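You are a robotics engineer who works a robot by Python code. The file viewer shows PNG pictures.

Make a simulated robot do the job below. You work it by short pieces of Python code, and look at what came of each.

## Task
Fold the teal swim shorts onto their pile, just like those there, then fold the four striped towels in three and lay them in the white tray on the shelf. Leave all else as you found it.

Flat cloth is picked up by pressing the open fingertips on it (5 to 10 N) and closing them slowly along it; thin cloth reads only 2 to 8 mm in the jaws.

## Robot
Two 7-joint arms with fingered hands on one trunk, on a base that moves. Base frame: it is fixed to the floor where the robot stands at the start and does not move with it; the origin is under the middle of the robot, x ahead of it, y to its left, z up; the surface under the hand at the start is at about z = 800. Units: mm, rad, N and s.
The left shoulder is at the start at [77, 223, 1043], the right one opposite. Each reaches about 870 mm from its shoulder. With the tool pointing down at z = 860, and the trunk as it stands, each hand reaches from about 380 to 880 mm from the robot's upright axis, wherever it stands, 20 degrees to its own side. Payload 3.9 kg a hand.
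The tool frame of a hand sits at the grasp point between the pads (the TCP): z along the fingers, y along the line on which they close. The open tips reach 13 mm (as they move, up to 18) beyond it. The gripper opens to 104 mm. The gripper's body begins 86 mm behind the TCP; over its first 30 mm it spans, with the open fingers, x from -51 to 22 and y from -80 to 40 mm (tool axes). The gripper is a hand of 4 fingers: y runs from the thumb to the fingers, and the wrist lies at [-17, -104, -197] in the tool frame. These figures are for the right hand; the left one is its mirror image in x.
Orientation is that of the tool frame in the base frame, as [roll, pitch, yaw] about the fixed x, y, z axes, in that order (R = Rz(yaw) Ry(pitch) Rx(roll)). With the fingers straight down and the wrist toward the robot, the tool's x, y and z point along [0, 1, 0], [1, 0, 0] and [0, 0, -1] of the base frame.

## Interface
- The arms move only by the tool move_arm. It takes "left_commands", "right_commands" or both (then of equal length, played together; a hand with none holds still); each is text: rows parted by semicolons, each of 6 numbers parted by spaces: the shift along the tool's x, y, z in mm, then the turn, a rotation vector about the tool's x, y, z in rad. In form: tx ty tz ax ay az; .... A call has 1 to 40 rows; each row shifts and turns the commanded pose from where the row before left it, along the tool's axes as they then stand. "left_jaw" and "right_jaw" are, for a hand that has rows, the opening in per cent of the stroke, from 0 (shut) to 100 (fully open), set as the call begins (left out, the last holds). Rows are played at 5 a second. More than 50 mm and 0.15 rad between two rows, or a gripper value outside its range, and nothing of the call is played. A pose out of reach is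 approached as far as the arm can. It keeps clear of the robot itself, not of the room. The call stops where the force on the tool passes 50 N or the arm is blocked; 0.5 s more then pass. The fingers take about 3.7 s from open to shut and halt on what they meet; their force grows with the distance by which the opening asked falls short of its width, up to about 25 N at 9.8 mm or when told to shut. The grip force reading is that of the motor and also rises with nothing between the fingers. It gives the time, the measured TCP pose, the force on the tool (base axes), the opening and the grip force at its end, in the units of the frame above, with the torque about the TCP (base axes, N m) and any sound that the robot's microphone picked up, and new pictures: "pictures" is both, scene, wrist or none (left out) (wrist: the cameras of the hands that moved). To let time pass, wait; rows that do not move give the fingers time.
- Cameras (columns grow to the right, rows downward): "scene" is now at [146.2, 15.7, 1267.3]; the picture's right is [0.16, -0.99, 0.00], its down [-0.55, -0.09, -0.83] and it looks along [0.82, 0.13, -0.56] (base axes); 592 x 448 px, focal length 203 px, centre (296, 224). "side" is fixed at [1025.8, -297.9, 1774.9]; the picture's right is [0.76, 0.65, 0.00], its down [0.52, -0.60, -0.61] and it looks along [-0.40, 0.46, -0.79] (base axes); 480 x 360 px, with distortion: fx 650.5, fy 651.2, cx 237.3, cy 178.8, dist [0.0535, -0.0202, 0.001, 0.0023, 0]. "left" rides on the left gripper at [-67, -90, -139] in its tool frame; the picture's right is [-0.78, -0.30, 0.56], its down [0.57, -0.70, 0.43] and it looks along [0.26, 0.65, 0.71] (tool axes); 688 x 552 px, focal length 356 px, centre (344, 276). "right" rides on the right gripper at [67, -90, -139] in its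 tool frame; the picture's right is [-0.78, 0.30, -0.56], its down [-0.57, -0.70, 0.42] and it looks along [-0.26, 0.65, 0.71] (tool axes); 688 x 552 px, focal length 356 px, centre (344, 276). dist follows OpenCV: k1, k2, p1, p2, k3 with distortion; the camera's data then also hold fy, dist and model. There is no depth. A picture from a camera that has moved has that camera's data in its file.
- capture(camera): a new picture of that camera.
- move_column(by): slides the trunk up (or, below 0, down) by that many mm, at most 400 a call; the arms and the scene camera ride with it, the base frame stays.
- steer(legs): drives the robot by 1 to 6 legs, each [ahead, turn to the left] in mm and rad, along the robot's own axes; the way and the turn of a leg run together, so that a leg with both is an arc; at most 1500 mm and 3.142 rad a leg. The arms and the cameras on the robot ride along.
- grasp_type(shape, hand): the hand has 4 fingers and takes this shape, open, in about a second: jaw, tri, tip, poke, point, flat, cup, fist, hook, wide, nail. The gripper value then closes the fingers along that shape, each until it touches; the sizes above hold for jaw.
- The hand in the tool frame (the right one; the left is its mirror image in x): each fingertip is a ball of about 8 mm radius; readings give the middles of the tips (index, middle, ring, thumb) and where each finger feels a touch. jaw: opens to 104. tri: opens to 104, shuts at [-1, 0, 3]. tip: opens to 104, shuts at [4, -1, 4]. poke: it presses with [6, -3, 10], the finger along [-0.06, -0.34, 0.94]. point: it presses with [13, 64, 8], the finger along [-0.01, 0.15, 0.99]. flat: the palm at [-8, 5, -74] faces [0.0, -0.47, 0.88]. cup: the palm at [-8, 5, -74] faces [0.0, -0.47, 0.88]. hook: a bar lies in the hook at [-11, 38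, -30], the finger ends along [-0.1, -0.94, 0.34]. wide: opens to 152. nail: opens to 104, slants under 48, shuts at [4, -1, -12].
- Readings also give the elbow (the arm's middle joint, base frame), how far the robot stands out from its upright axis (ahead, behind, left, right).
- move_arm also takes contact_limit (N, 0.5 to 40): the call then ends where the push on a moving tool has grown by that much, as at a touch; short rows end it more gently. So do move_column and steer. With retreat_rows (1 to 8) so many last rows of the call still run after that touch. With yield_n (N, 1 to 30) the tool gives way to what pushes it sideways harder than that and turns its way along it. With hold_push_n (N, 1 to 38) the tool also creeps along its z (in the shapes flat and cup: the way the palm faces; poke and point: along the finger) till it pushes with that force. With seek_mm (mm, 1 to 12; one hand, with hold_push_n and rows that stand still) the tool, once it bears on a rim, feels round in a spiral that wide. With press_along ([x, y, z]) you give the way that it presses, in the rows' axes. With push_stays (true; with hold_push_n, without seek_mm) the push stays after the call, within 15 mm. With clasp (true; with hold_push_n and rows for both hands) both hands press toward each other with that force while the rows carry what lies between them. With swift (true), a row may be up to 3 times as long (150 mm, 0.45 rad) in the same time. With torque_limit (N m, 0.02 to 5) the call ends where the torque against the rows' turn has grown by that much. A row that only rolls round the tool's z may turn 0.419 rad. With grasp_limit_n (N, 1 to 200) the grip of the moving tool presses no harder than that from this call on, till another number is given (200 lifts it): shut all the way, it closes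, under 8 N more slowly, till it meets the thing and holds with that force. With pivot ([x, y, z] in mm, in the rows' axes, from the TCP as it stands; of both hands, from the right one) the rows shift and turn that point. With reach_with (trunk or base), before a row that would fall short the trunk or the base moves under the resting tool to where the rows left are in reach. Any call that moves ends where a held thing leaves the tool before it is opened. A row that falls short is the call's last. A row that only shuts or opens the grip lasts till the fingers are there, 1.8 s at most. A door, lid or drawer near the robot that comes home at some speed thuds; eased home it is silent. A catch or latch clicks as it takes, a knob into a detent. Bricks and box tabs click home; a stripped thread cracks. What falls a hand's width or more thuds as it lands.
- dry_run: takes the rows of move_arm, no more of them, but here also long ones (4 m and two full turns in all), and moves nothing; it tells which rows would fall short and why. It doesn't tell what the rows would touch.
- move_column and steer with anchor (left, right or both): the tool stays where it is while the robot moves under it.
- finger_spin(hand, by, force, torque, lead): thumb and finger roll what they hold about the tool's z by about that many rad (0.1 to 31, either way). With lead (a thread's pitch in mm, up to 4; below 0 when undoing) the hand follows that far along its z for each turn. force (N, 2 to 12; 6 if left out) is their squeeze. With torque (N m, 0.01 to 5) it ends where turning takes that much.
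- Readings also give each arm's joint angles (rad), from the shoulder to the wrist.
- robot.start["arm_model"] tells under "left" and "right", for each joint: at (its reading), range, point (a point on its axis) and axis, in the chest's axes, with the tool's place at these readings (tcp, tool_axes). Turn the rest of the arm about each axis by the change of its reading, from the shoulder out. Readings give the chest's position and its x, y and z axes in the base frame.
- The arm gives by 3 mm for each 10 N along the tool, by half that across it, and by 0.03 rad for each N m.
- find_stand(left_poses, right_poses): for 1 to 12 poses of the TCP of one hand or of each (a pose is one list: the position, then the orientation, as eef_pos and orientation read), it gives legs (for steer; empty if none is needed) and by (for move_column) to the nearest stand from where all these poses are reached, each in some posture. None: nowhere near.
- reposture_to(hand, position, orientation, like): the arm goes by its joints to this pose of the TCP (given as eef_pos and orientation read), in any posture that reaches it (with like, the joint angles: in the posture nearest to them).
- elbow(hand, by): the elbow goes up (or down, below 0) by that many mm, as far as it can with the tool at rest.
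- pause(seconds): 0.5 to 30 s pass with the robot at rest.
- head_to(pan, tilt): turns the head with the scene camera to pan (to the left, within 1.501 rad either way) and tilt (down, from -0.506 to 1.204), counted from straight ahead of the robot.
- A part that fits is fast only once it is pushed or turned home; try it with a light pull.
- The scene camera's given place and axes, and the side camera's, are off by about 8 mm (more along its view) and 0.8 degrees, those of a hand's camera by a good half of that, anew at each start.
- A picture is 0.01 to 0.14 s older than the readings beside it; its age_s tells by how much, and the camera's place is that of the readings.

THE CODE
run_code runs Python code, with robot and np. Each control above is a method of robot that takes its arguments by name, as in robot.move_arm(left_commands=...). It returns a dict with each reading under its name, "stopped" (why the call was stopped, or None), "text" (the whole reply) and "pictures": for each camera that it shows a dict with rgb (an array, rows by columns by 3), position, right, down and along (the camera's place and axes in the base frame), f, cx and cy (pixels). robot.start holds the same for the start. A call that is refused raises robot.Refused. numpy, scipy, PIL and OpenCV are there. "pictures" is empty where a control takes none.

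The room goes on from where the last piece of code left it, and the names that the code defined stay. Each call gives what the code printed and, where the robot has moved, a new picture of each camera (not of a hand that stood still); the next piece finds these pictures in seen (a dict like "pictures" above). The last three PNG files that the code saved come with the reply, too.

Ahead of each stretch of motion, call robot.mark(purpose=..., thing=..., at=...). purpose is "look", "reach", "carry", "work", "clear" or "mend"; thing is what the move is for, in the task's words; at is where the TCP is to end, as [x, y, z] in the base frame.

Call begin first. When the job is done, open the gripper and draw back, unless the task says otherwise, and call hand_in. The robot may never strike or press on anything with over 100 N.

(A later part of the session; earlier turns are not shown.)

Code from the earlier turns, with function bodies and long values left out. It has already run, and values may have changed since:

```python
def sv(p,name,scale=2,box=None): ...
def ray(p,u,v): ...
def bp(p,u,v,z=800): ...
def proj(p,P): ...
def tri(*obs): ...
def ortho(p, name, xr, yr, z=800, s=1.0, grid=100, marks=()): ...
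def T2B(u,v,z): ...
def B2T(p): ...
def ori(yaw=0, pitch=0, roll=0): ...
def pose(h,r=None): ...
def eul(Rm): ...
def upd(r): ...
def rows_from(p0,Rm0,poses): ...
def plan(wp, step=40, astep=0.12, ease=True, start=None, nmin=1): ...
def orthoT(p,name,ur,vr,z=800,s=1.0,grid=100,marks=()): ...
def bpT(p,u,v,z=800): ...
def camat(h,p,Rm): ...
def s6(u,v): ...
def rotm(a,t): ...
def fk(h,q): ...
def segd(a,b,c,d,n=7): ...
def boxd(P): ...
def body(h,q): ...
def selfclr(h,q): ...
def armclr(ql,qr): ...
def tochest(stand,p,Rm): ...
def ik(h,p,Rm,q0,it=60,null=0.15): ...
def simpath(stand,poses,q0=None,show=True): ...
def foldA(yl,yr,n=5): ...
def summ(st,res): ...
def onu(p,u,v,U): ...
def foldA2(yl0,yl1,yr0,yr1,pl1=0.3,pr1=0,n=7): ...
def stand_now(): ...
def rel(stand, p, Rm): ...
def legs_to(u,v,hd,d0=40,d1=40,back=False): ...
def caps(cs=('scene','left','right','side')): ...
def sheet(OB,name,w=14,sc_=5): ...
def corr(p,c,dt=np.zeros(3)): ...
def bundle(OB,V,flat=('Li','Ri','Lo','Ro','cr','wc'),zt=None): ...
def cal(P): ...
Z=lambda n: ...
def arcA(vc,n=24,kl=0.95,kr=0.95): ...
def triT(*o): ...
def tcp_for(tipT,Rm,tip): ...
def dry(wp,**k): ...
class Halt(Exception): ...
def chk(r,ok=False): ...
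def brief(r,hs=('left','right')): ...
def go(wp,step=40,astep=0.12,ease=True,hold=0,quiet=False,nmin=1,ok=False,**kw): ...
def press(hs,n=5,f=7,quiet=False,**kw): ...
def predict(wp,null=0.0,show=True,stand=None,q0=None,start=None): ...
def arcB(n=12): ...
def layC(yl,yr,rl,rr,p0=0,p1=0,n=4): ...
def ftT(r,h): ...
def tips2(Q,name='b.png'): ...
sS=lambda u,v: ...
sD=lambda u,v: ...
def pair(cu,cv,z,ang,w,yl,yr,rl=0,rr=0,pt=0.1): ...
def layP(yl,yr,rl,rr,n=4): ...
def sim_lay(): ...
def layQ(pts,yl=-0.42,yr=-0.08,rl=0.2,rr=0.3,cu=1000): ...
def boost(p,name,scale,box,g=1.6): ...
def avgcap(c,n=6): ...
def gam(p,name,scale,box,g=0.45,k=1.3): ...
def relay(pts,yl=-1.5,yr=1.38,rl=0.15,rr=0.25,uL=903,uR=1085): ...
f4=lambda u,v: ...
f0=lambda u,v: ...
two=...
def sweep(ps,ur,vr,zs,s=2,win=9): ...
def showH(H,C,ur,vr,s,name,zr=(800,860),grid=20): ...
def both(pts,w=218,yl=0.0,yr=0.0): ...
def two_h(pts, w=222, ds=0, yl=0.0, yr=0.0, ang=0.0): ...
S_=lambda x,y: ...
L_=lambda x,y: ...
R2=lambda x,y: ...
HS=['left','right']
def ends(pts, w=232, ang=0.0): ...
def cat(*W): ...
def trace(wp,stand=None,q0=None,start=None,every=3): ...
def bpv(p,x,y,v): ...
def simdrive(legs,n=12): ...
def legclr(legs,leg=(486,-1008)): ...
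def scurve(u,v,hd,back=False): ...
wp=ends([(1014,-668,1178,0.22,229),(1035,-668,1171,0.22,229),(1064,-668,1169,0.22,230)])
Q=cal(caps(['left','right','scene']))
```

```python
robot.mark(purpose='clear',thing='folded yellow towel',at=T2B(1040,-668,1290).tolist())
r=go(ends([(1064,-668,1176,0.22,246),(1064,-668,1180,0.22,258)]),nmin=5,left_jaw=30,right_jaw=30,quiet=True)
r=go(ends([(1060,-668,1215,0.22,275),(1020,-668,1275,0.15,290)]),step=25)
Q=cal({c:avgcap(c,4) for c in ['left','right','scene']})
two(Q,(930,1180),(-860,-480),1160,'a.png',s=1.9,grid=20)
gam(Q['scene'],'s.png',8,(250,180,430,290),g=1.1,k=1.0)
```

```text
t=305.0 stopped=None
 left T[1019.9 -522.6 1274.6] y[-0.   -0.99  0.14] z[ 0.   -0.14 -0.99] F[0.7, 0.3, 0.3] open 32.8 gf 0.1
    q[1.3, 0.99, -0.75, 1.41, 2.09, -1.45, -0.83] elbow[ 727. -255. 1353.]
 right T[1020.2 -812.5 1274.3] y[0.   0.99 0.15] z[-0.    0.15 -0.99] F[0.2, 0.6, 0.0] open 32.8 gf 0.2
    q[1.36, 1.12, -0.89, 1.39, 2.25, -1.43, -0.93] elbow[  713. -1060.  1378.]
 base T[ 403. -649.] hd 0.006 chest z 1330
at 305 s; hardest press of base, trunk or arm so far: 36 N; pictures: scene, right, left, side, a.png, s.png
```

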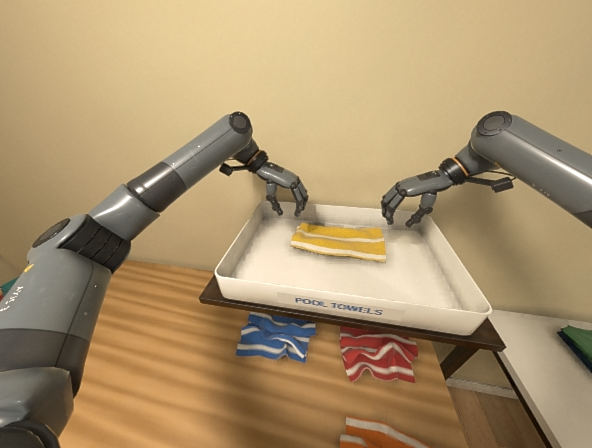

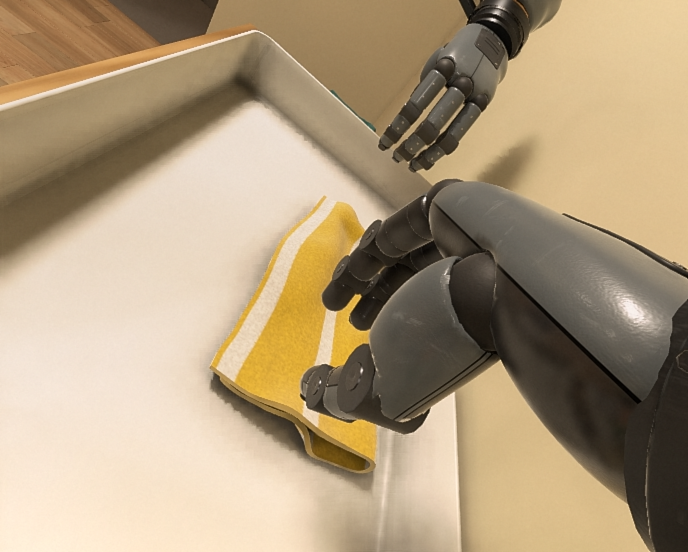

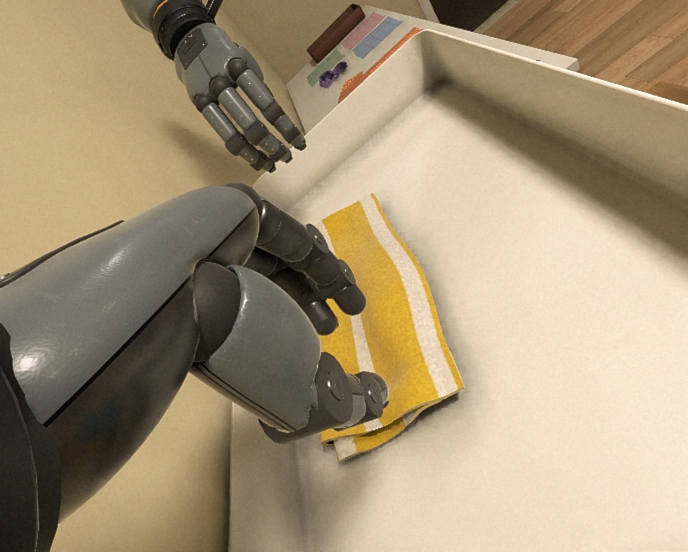

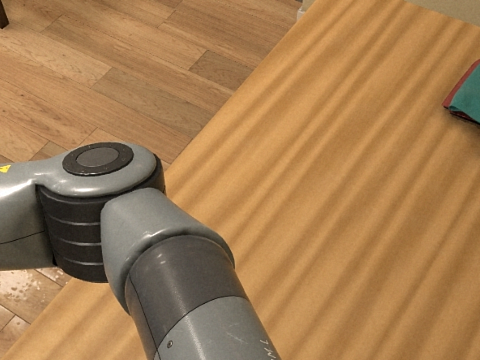

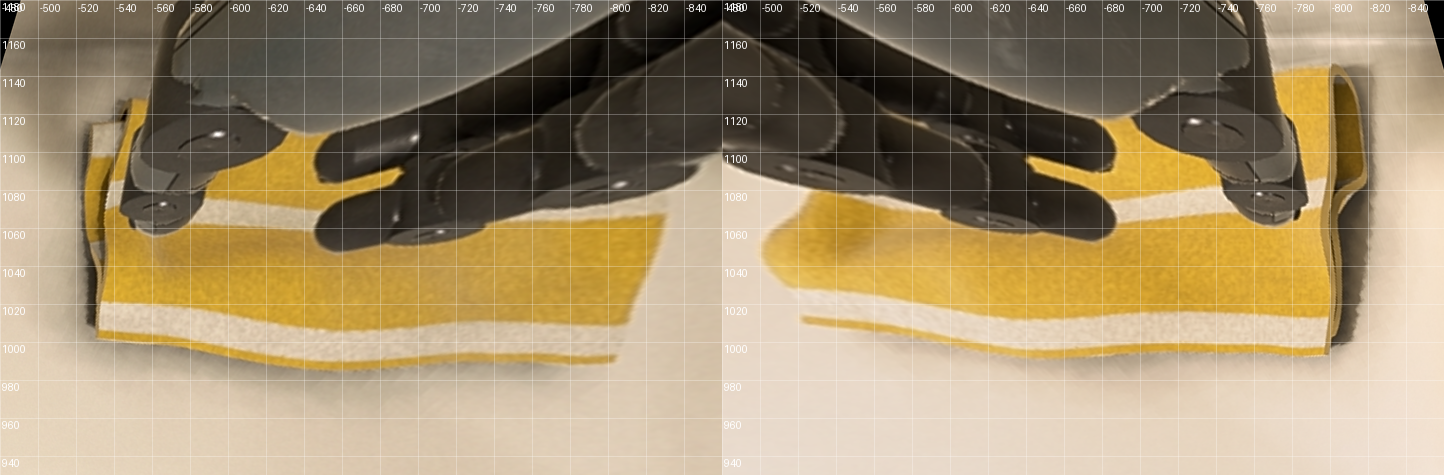

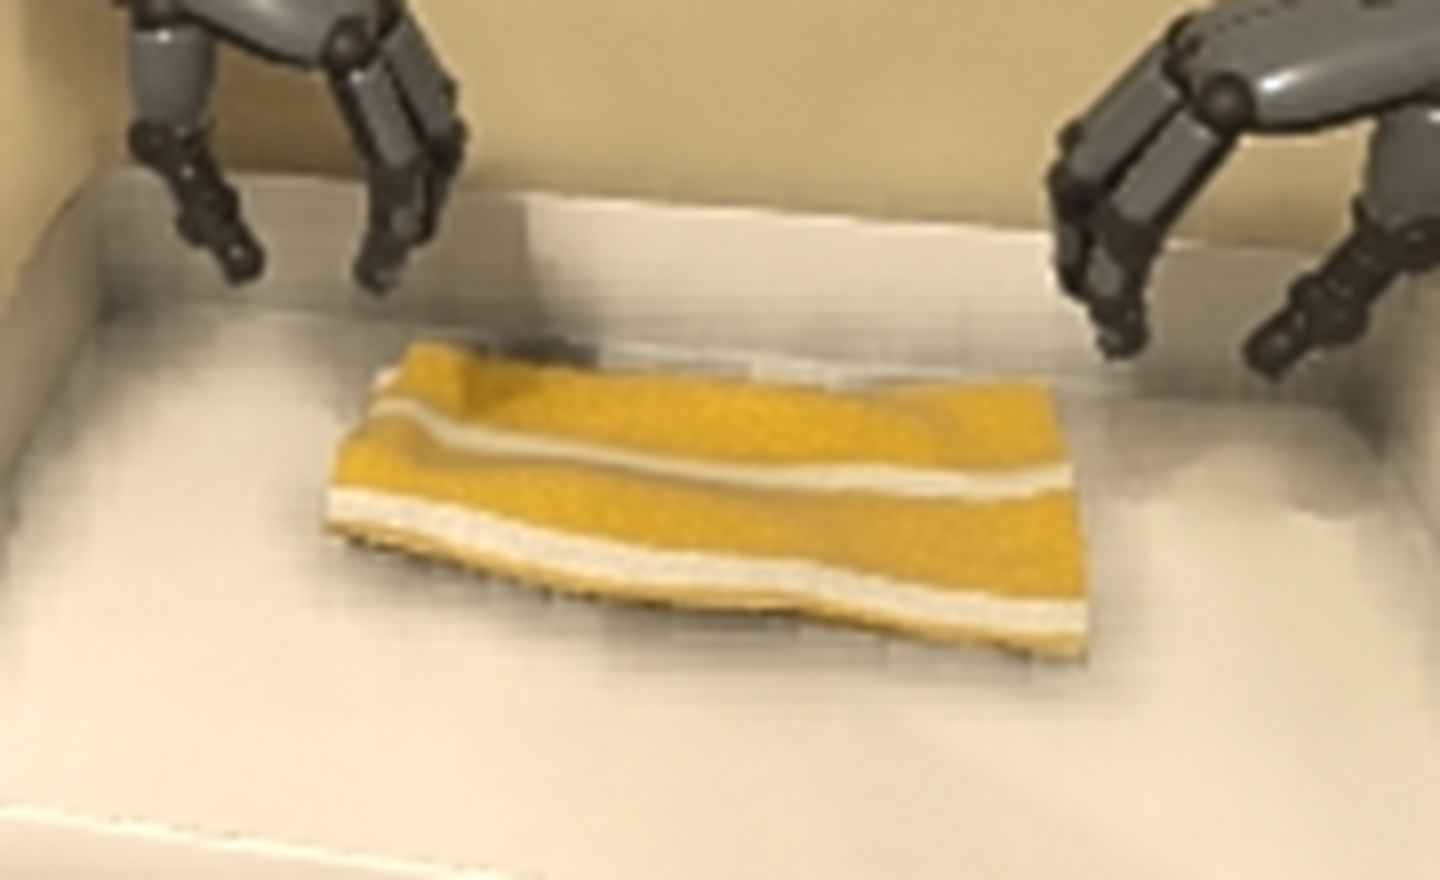

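```python
gam(Q['left'],'l.png',7,(300,350,480,480),g=0.6,k=1.0)
gam(Q['right'],'r.png',6,(195,350,395,490),g=0.6,k=1.0)
orthoT(Q['scene'],'a.png',(720,1120),(-1020,-320),z=808,s=1.8,grid=50)
```

```text
at 305 s; hardest press of base, trunk or arm so far: 36 N; pictures: l.png, r.png, a.png
```

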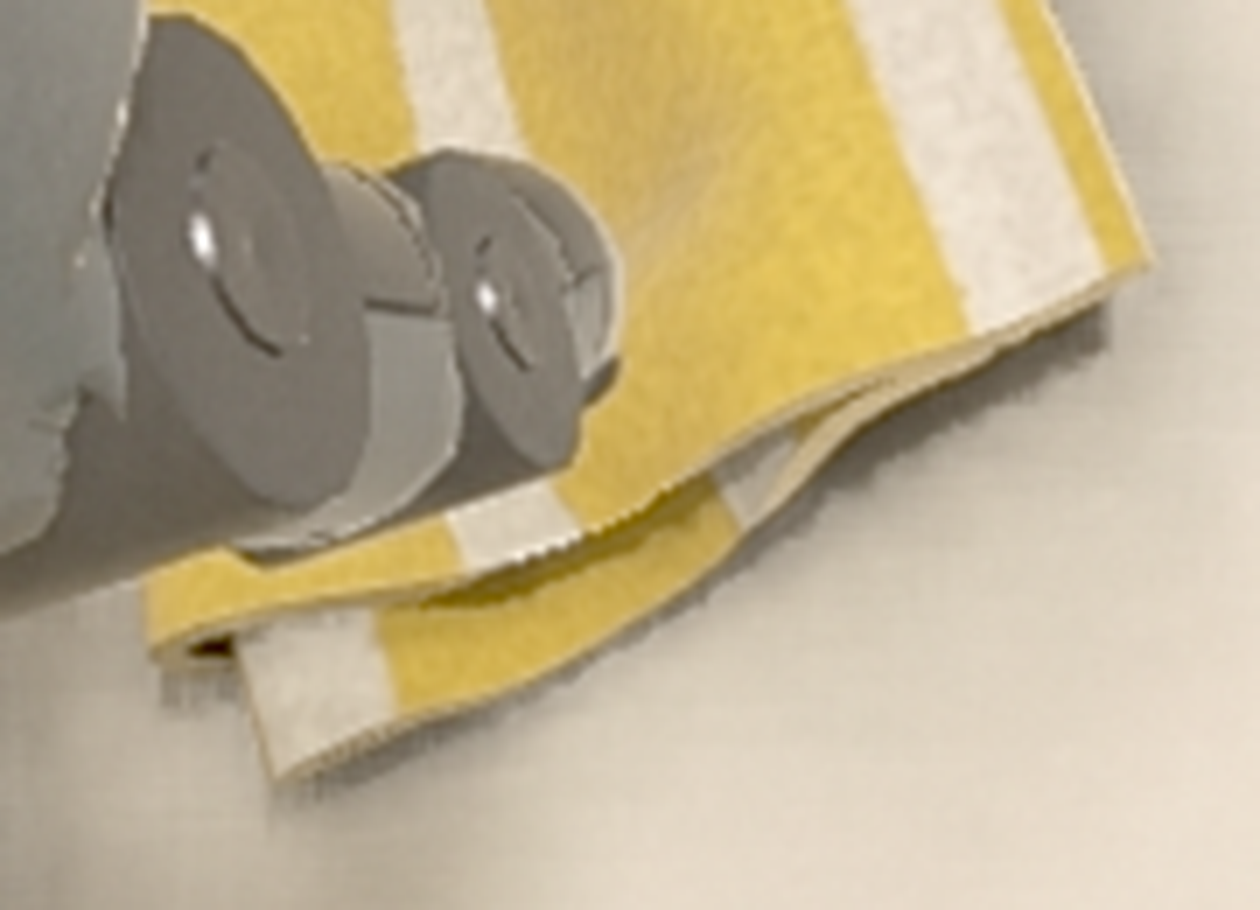

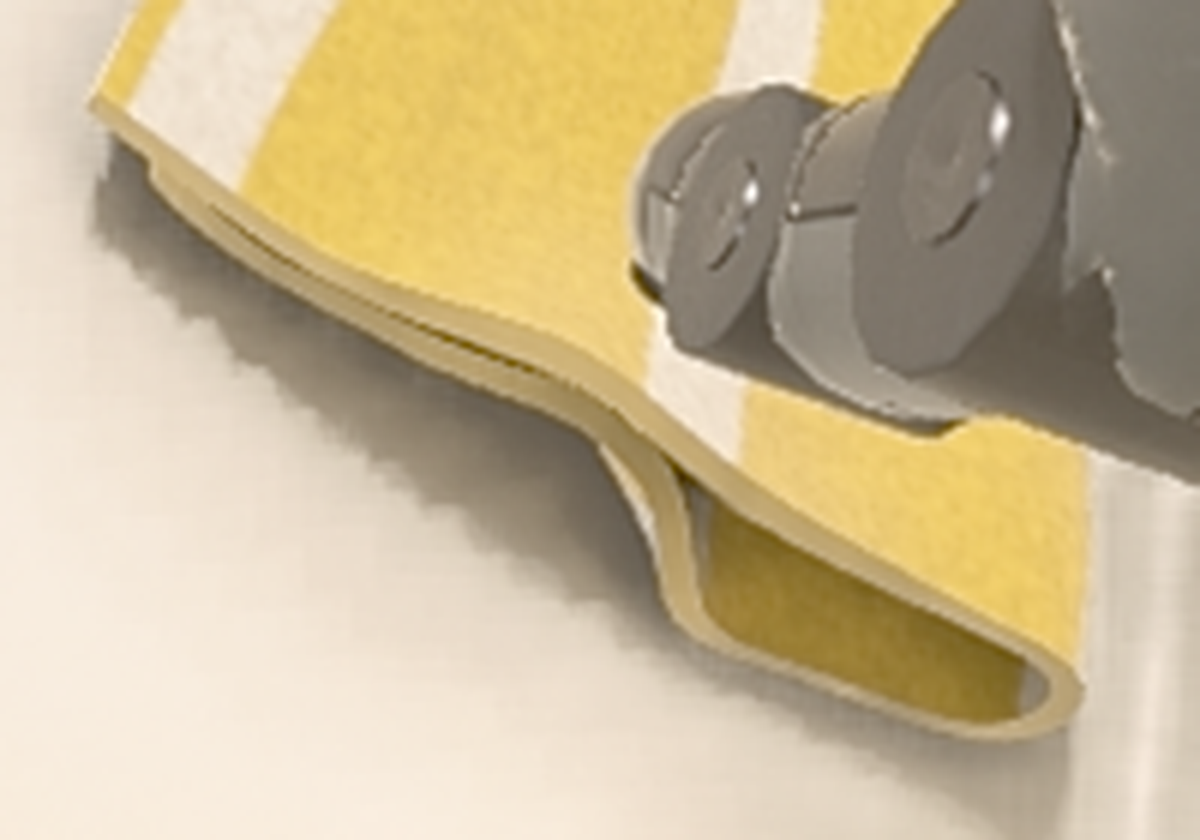

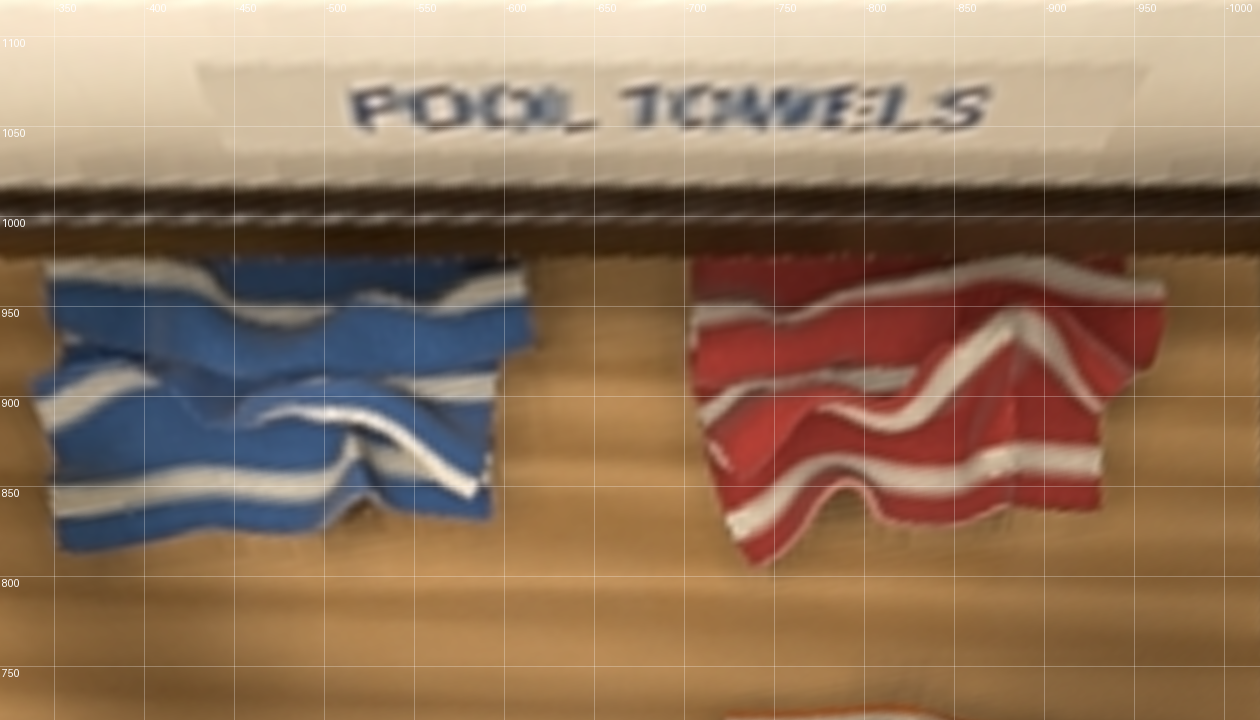

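```python
def cycle(cv,grip):
    a=grip
    b=two_h([(540,cv,900,0.1,0),(640,cv,1100,0.05,0),(740,cv,1250,0.1,0),(778,cv,1256,0.15,0),(773,cv,1236,0.12,0),(742,cv,1214,0.08,0),(695,cv,1172,0.03,0),(600,cv,1075,-0.05,0),(512,cv,985,-0.15,0),(492,cv,955,-0.25,0),(492,cv,927,-0.3,0.15),(528,cv,905,-0.4,0.6),(562,cv,872,-0.5,1.05),(581,cv,832,-0.55,1.52),(625,cv,839,-0.55,1.5),(690,cv,858,-0.3,0),(752,cv,816,-0.06,0),(705,cv,895,0.05,0),(630,cv,925,0.2,0),(560,cv,907,0.35,0),(504,cv,843,0.55,0),(492,cv,872,0.12,0)])
    return cat(a,b,two_h([(546,cv,885,-0.15,0)],w=234,yl=-0.8,yr=0.8),ends([(546,cv,820,0.35),(580,cv,1340,0.25)]))
for ub,vb in [(70,-750),(100,-750)]:
    st=[ub,vb,0,1330]; du=ub-403; dv=vb+649
    s0={h:(pose(h)[0]+T2B(du,dv,0)-T2B(0,0,0),pose(h)[1]) for h in HS}
    g=cat(two_h([(600,-800,1100,-0.15,0)],w=230,yl=-0.8,yr=0.8),two_h([(530,-832,900,0.2,0),(510,-832,820,0.3,0)],w=186,yl=-0.1,yr=0.1))
    w,q=predict(g,stand=st,start=s0)
    w,q=predict(cycle(-745,g),stand=st,start=s0)
    lg=scurve(ub,vb,0,back=True); print(lg,legclr(lg))
```

```text
{'err': 0.0, 'elbz': 1109.4, 'self': 126.16, 'arms': 39.84, 'lim': 0.61, 'q4': 2.3, 'shelf': 121.33, 'wall': 433.65} {'left': ([0.49, 0.61, -1.59, 1.68, -0.54, -1.15, 1.88], [282.0, -397.0, 1109.0]), 'right': ([0.2, 1.02, -1.3, 1.81, -0.75, -0.8, 1.94], [199.0, -1203.0, 1161.0])}
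{'err': 0.15, 'elbz': 1109.35, 'self': 99.66, 'arms': 39.84, 'lim': 0.03, 'q4': 2.35, 'shelf': 50.63, 'wall': 362.03} {'left': ([2.45, 1.31, -2.53, 1.7, 0.08, 1.1, 1.54], [278.0, -345.0, 1543.0]), 'right': ([2.46, 1.29, -2.53, 1.71, 0.1, 1.08, 1.54], [280.0, -1150.0, 1547.0])}
[[-176.4, 0.581], [-176.4, -0.587]] 89.19171460849336
{'err': 0.0, 'elbz': 1107.03, 'self': 118.0, 'arms': 39.84, 'lim': 0.62, 'q4': 2.4, 'shelf': 106.89, 'wall': 406.88} {'left': ([0.46, 0.62, -1.63, 1.73, -0.58, -1.21, 1.9], [303.0, -392.0, 1107.0]), 'right': ([0.17, 1.06, -1.34, 1.86, -0.81, -0.85, 1.98], [218.0, -1209.0, 1167.0])}
{'err': 0.3, 'elbz': 1106.98, 'self': 109.61, 'arms': 39.84, 'lim': 0.03, 'q4': 2.44, 'shelf': 50.63, 'wall': 362.03} {'left': ([2.5, 1.42, -2.52, 1.81, -0.02, 1.07, 1.61], [286.0, -326.0, 1535.0]), 'right': ([2.51, 1.4, -2.52, 1.82, 0.01, 1.05, 1.6], [289.0, -1169.0, 1539.0])}
[[-162.3, 0.636], [-162.3, -0.642]] 76.23939573188058
at 305 s; hardest press of base, trunk or arm so far: 36 N; pictures: none, as the robot has not moved
```

```python
lg=scurve(85,-755,0,back=True); print(lg,legclr(lg))
robot.mark(purpose='reach',thing='orange striped towel',at=T2B(510,-832,850).tolist())
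r=chk(robot.steer(legs=lg)); brief(r)
Q=cal({c:avgcap(c,4) for c in ['left','right','scene']})
two(Q,(440,780),(-1020,-660),808,'a.png',s=2,grid=20,cs=('scene','right'))
```

```text
[[-170.4, 0.636], [-170.4, -0.642]] 79.59221568721993
t=309.0 stopped=None
 left T[ 703.5 -629.9 1273.4] y[-0.   -0.99  0.15] z[ 0.   -0.15 -0.99] F[0.2, 0.3, 0.1] open 32.6 gf 0.1
    q[1.3, 0.98, -0.75, 1.41, 2.09, -1.45, -0.83] elbow[ 409. -364. 1353.]
 right T[ 703.1 -919.3 1273.7] y[0.   0.99 0.15] z[-0.    0.15 -0.99] F[0.4, 0.8, -0.1] open 32.8 gf 0.1
    q[1.38, 1.13, -0.92, 1.39, 2.26, -1.42, -0.94] elbow[  394. -1169.  1381.]
 base T[  89. -758.] hd 0.009 chest z 1329
at 309 s; hardest press of base, trunk or arm so far: 36 N; pictures: scene, right, left, side, a.png
```

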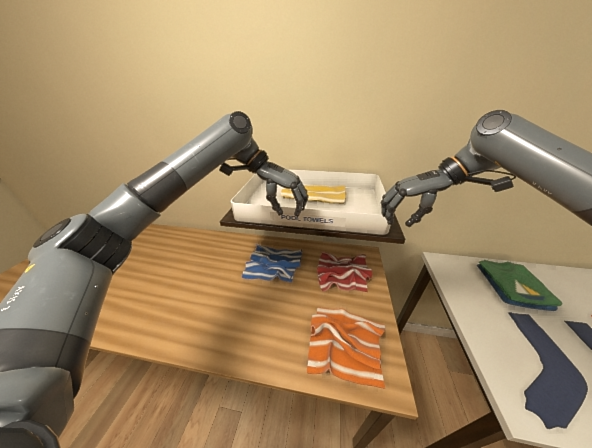

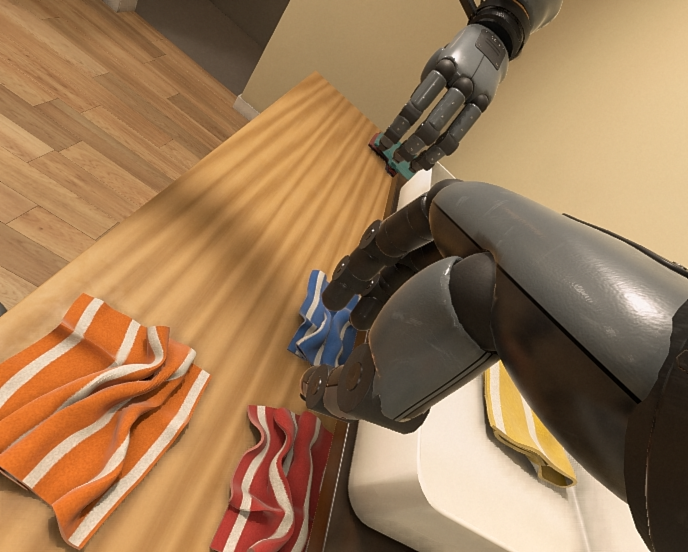

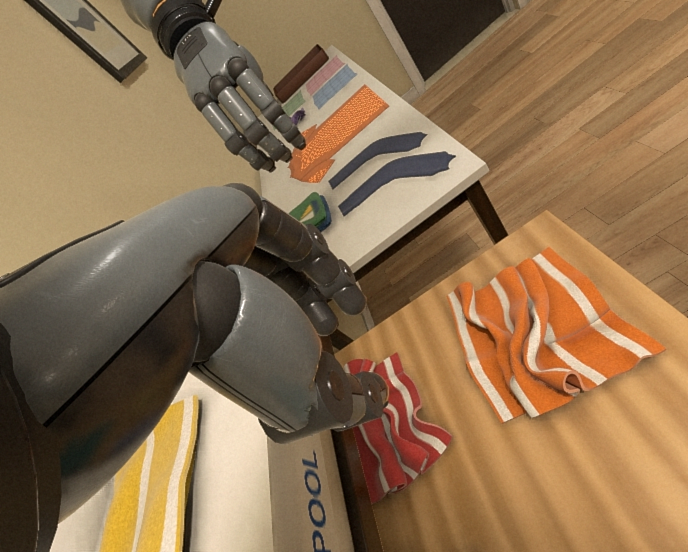

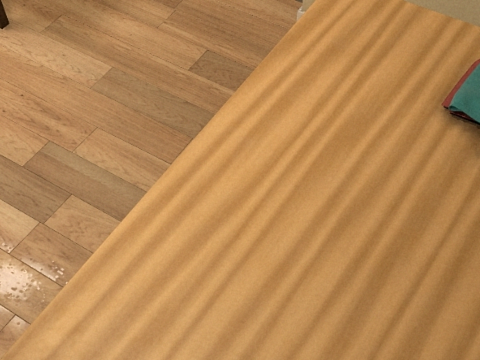

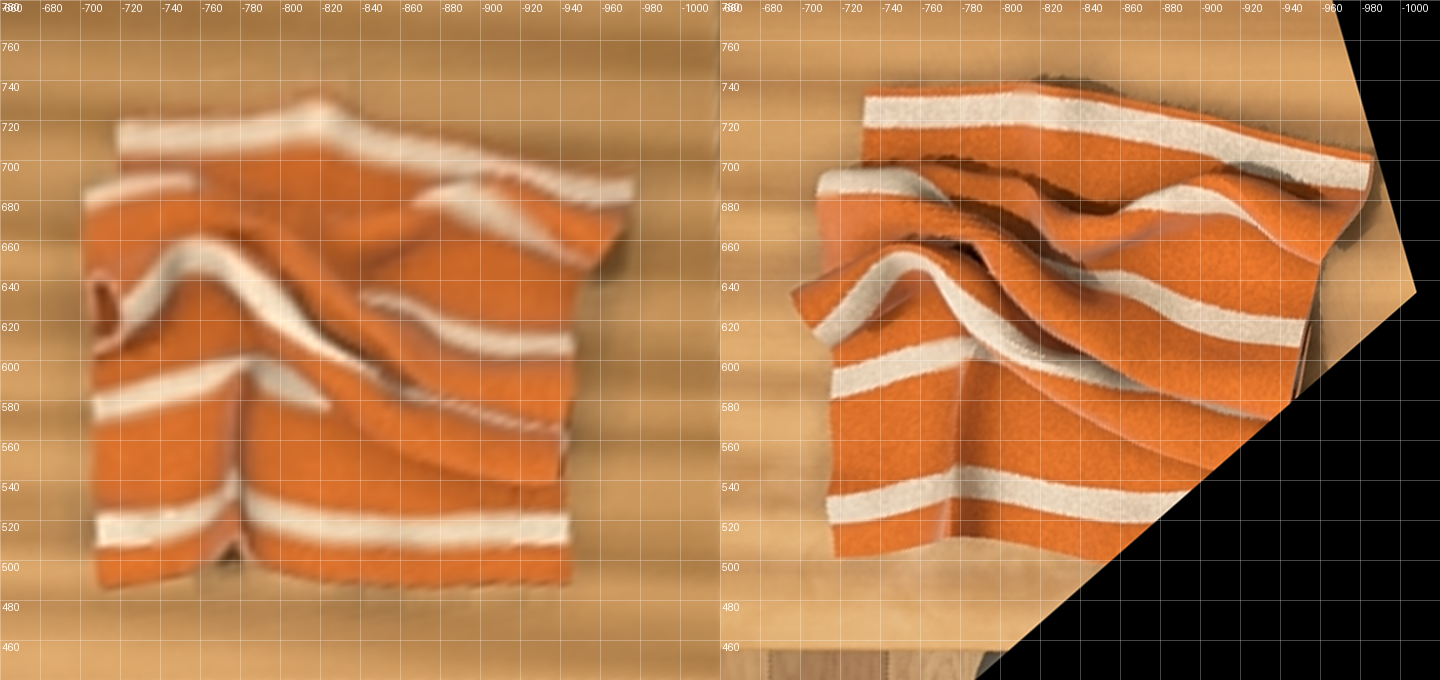

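```python
g=cat(two_h([(620,-795,1110,-0.15,0)],w=250,yl=-0.85,yr=0.85),two_h([(525,-826,915,0.1,0),(508,-826,850,0.15,0)],w=194,yl=-0.08,yr=0.08))
predict(g); ok=dry(g,astep=0.135)
if ok:
    r=go(g,astep=0.135,left_jaw=35,right_jaw=31)
    Q=cal(caps(['left','right','scene']))
    two(Q,(440,620),(-980,-680),807,'a.png',s=2.4,grid=20)
```

```text
{'err': 0.0, 'elbz': 1128.43, 'self': 124.0, 'arms': 40.97, 'lim': 0.61, 'q4': 2.36, 'shelf': 104.23, 'wall': 416.2} {'left': ([0.52, 0.71, -1.56, 1.91, -0.31, -1.23, 1.74], [303.0, -379.0, 1128.0]), 'right': ([0.36, 1.13, -1.45, 2.04, -0.42, -0.94, 1.82], [250.0, -1225.0, 1196.0])}
15 rows: every row is in reach
t=312.5 stopped=None
 left T[ 505.9 -730.4  850.4] y[ 0.99 -0.08  0.15] z[ 0.15 -0.01 -0.99] F[0.4, 0.3, 0.1] open 35.8 gf 0.1
    q[0.51, 0.7, -1.56, 1.91, -0.32, -1.24, 1.74] elbow[ 303. -380. 1126.]
 right T[ 506.4 -924.2  850.5] y[0.99 0.08 0.15] z[ 0.15  0.02 -0.99] F[-0.1, 0.4, 0.2] open 32.8 gf 0.1
    q[0.33, 1.14, -1.42, 2.04, -0.43, -0.93, 1.8] elbow[  242. -1224.  1194.]
 base T[  89. -758.] hd 0.009 chest z 1329
at 312 s; hardest press of base, trunk or arm so far: 36 N; pictures: scene, right, left, side, a.png
```

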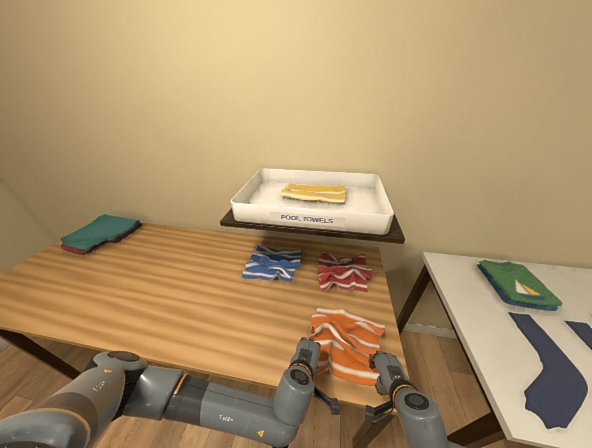

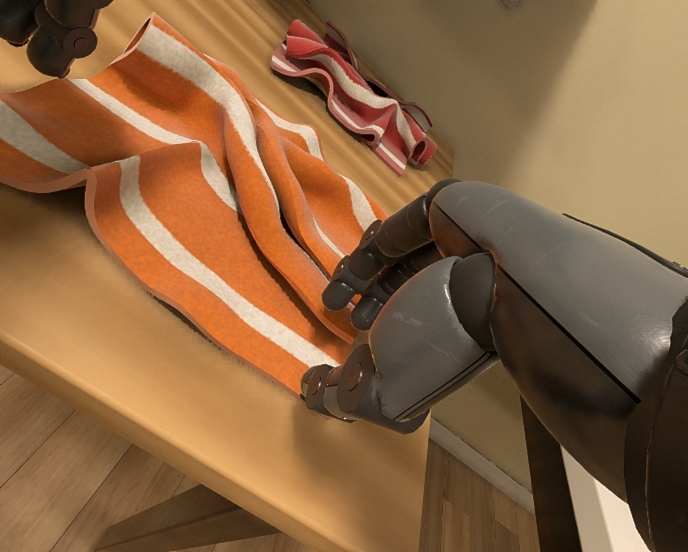

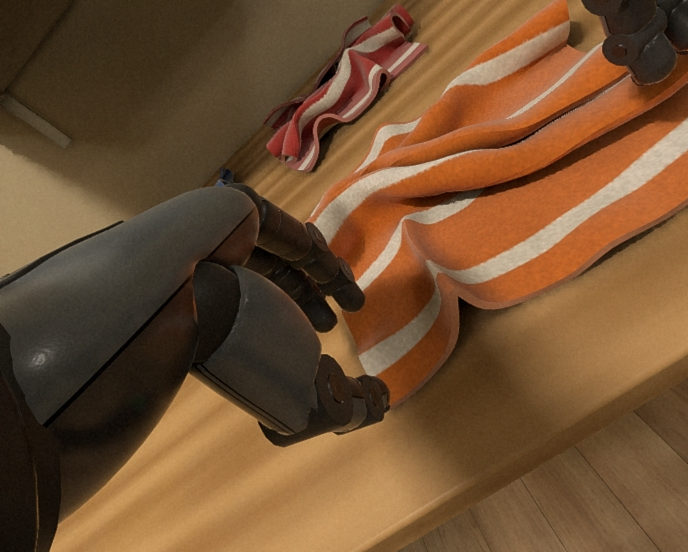

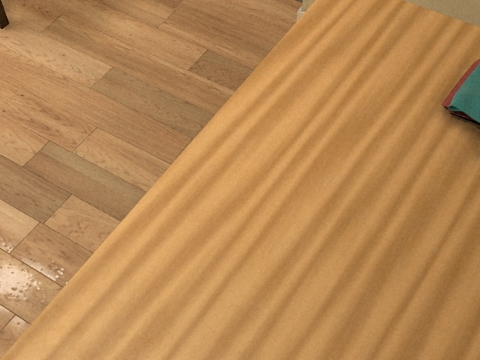

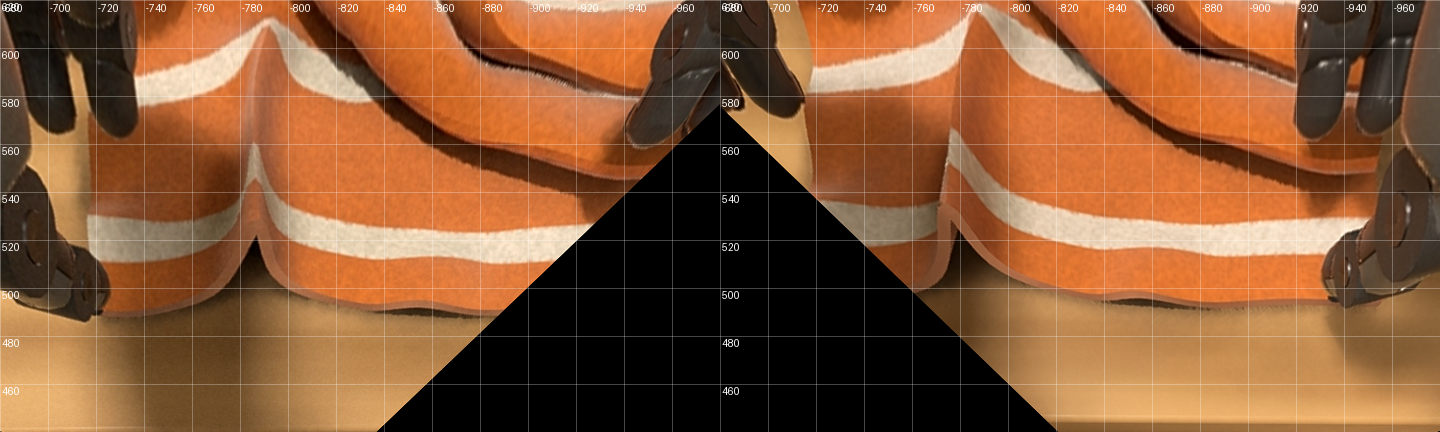

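```python
r=go({'left':[(T2B(505,-740,826),ori(-0.08,0.16))],'right':[(T2B(507,-930,826),ori(0.08,0.16))]},step=12,quiet=True)
r=press(HS,5,7)
robot.mark(purpose='work',thing='orange striped towel',at=T2B(778,-745,1256).tolist())
rows='; '.join(['0 0 0 -0.025 0 0']*5+['0 0 0 0 0 0']*2)
r=chk(robot.move_arm(left_commands=rows,right_commands=rows,hold_push_n=7,left_jaw=0,right_jaw=0)); brief(r)
Q=cal(caps(['left','right','scene'])); tips2(Q,'b.png')
```

```text
t=315.0 stopped=None
 left T[ 506.4 -739.7  818.3] y[ 0.98 -0.08  0.16] z[ 0.16 -0.01 -0.99] F[-0.9, 1.4, 7.9] open 36.1 gf 0.0
    q[0.49, 0.63, -1.57, 1.77, -0.36, -1.19, 1.78] elbow[ 299. -397. 1113.]
 right T[ 509.1 -928.8  818.2] y[0.98 0.08 0.16] z[ 0.16  0.02 -0.99] F[-1.0, -1.0, 9.4] open 33.5 gf 0.1
    q[0.32, 1.08, -1.44, 1.91, -0.5, -0.87, 1.87] elbow[  244. -1216.  1180.]
 base T[  89. -758.] hd 0.009 chest z 1330
   left_mean force : [-0.04, 0.55, 3.23]
   left_touch : [None, None, None, [-2.3, -30.0, 12.8]]
   right_mean force : [-0.47, 0.09, 3.26]
   right_touch : [None, None, None, [3.5, -28.3, 14.0]]
t=316.9 stopped=None
 left T[ 507.5 -740.5  817.7] y[ 0.96 -0.07  0.28] z[ 0.28 -0.02 -0.96] F[1.0, 0.0, 4.5] open 0.0 gf 25.1
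    q[0.46, 0.62, -1.6, 1.72, -0.56, -1.19, 1.88] elbow[ 289. -399. 1106.]
 right T[ 509.3 -928.8  818. ] y[0.96 0.08 0.28] z[ 0.28  0.02 -0.96] F[-1.2, 0.6, 5.5] open 0.0 gf 1.3
    q[0.25, 1.05, -1.41, 1.85, -0.74, -0.88, 2.0] elbow[  229. -1213.  1170.]
 base T[  89. -758.] hd 0.009 chest z 1330
   left_mean force : [0.51, -0.09, 4.67]
   right_mean force : [-1.1, 0.27, 4.47]
   right_touch : [None, None, None, [2.7, -8.5, 9.6]]
at 317 s; hardest press of base, trunk or arm so far: 36 N; pictures: scene, right, left, side, b.png
```

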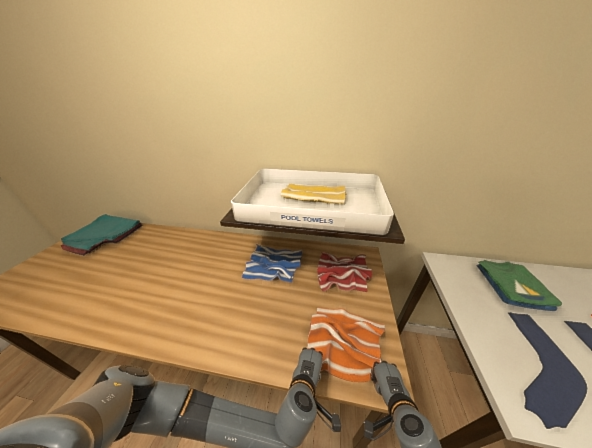

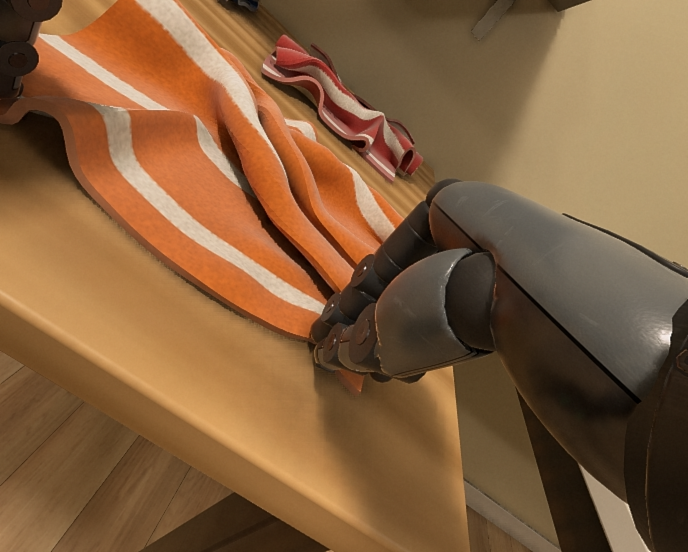

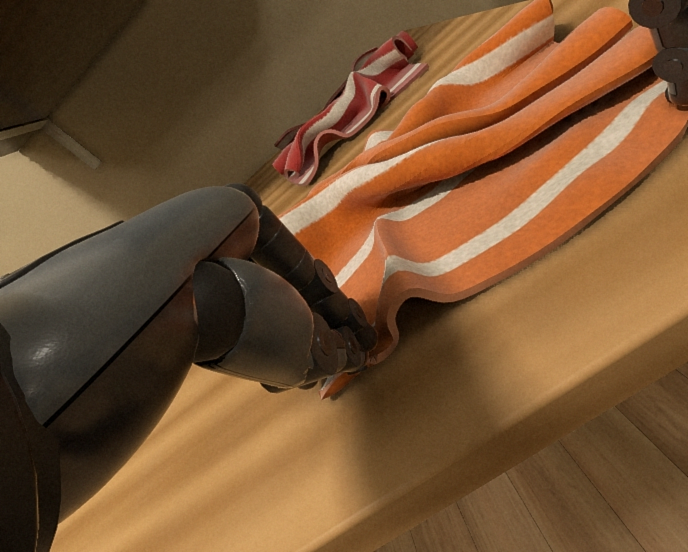

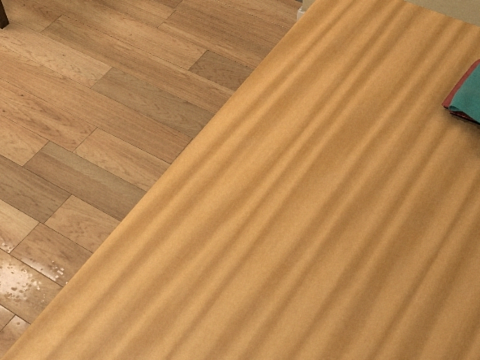

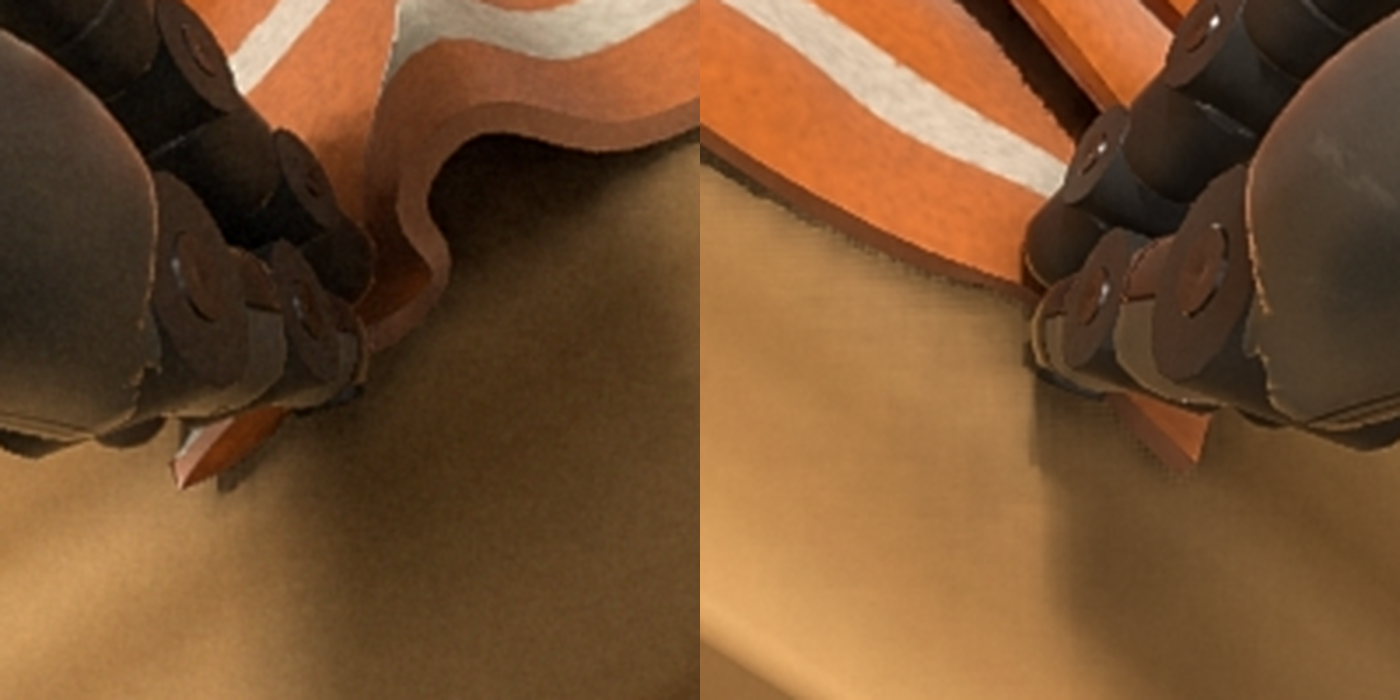

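```python
robot.mark(purpose='mend',thing='orange striped towel',at=T2B(520,-930,836).tolist())
r=go({'left':[(T2B(507,-740,840),ori(-0.08,0.15))],'right':[(T2B(514,-930,840),ori(0.08,0.06))]},step=8,right_jaw=33,hold=1,ok=True)
Q=cal(caps(['left','right','scene'])); tips2(Q,'b.png')
two(Q,(440,620),(-980,-680),807,'a.png',s=2.4,grid=20)
```

```text
t=318.9 stopped=None
 left T[ 507.6 -739.   837.5] y[ 0.99 -0.08  0.15] z[ 0.15 -0.01 -0.99] F[0.5, -0.1, 0.1] open 0.0 gf 19.8
    q[0.49, 0.66, -1.54, 1.85, -0.33, -1.22, 1.73] elbow[ 298. -390. 1116.]
 right T[ 512.9 -931.   837.3] y[0.99 0.09 0.06] z[ 0.06  0.   -1.  ] F[0.1, 0.6, 0.1] open 34.4 gf 0.0
    q[0.38, 1.13, -1.42, 2.01, -0.28, -0.89, 1.72] elbow[  254. -1222.  1197.]
 base T[  89. -758.] hd 0.009 chest z 1330
at 319 s; hardest press of base, trunk or arm so far: 36 N; pictures: scene, right, left, side, b.png, a.png
```

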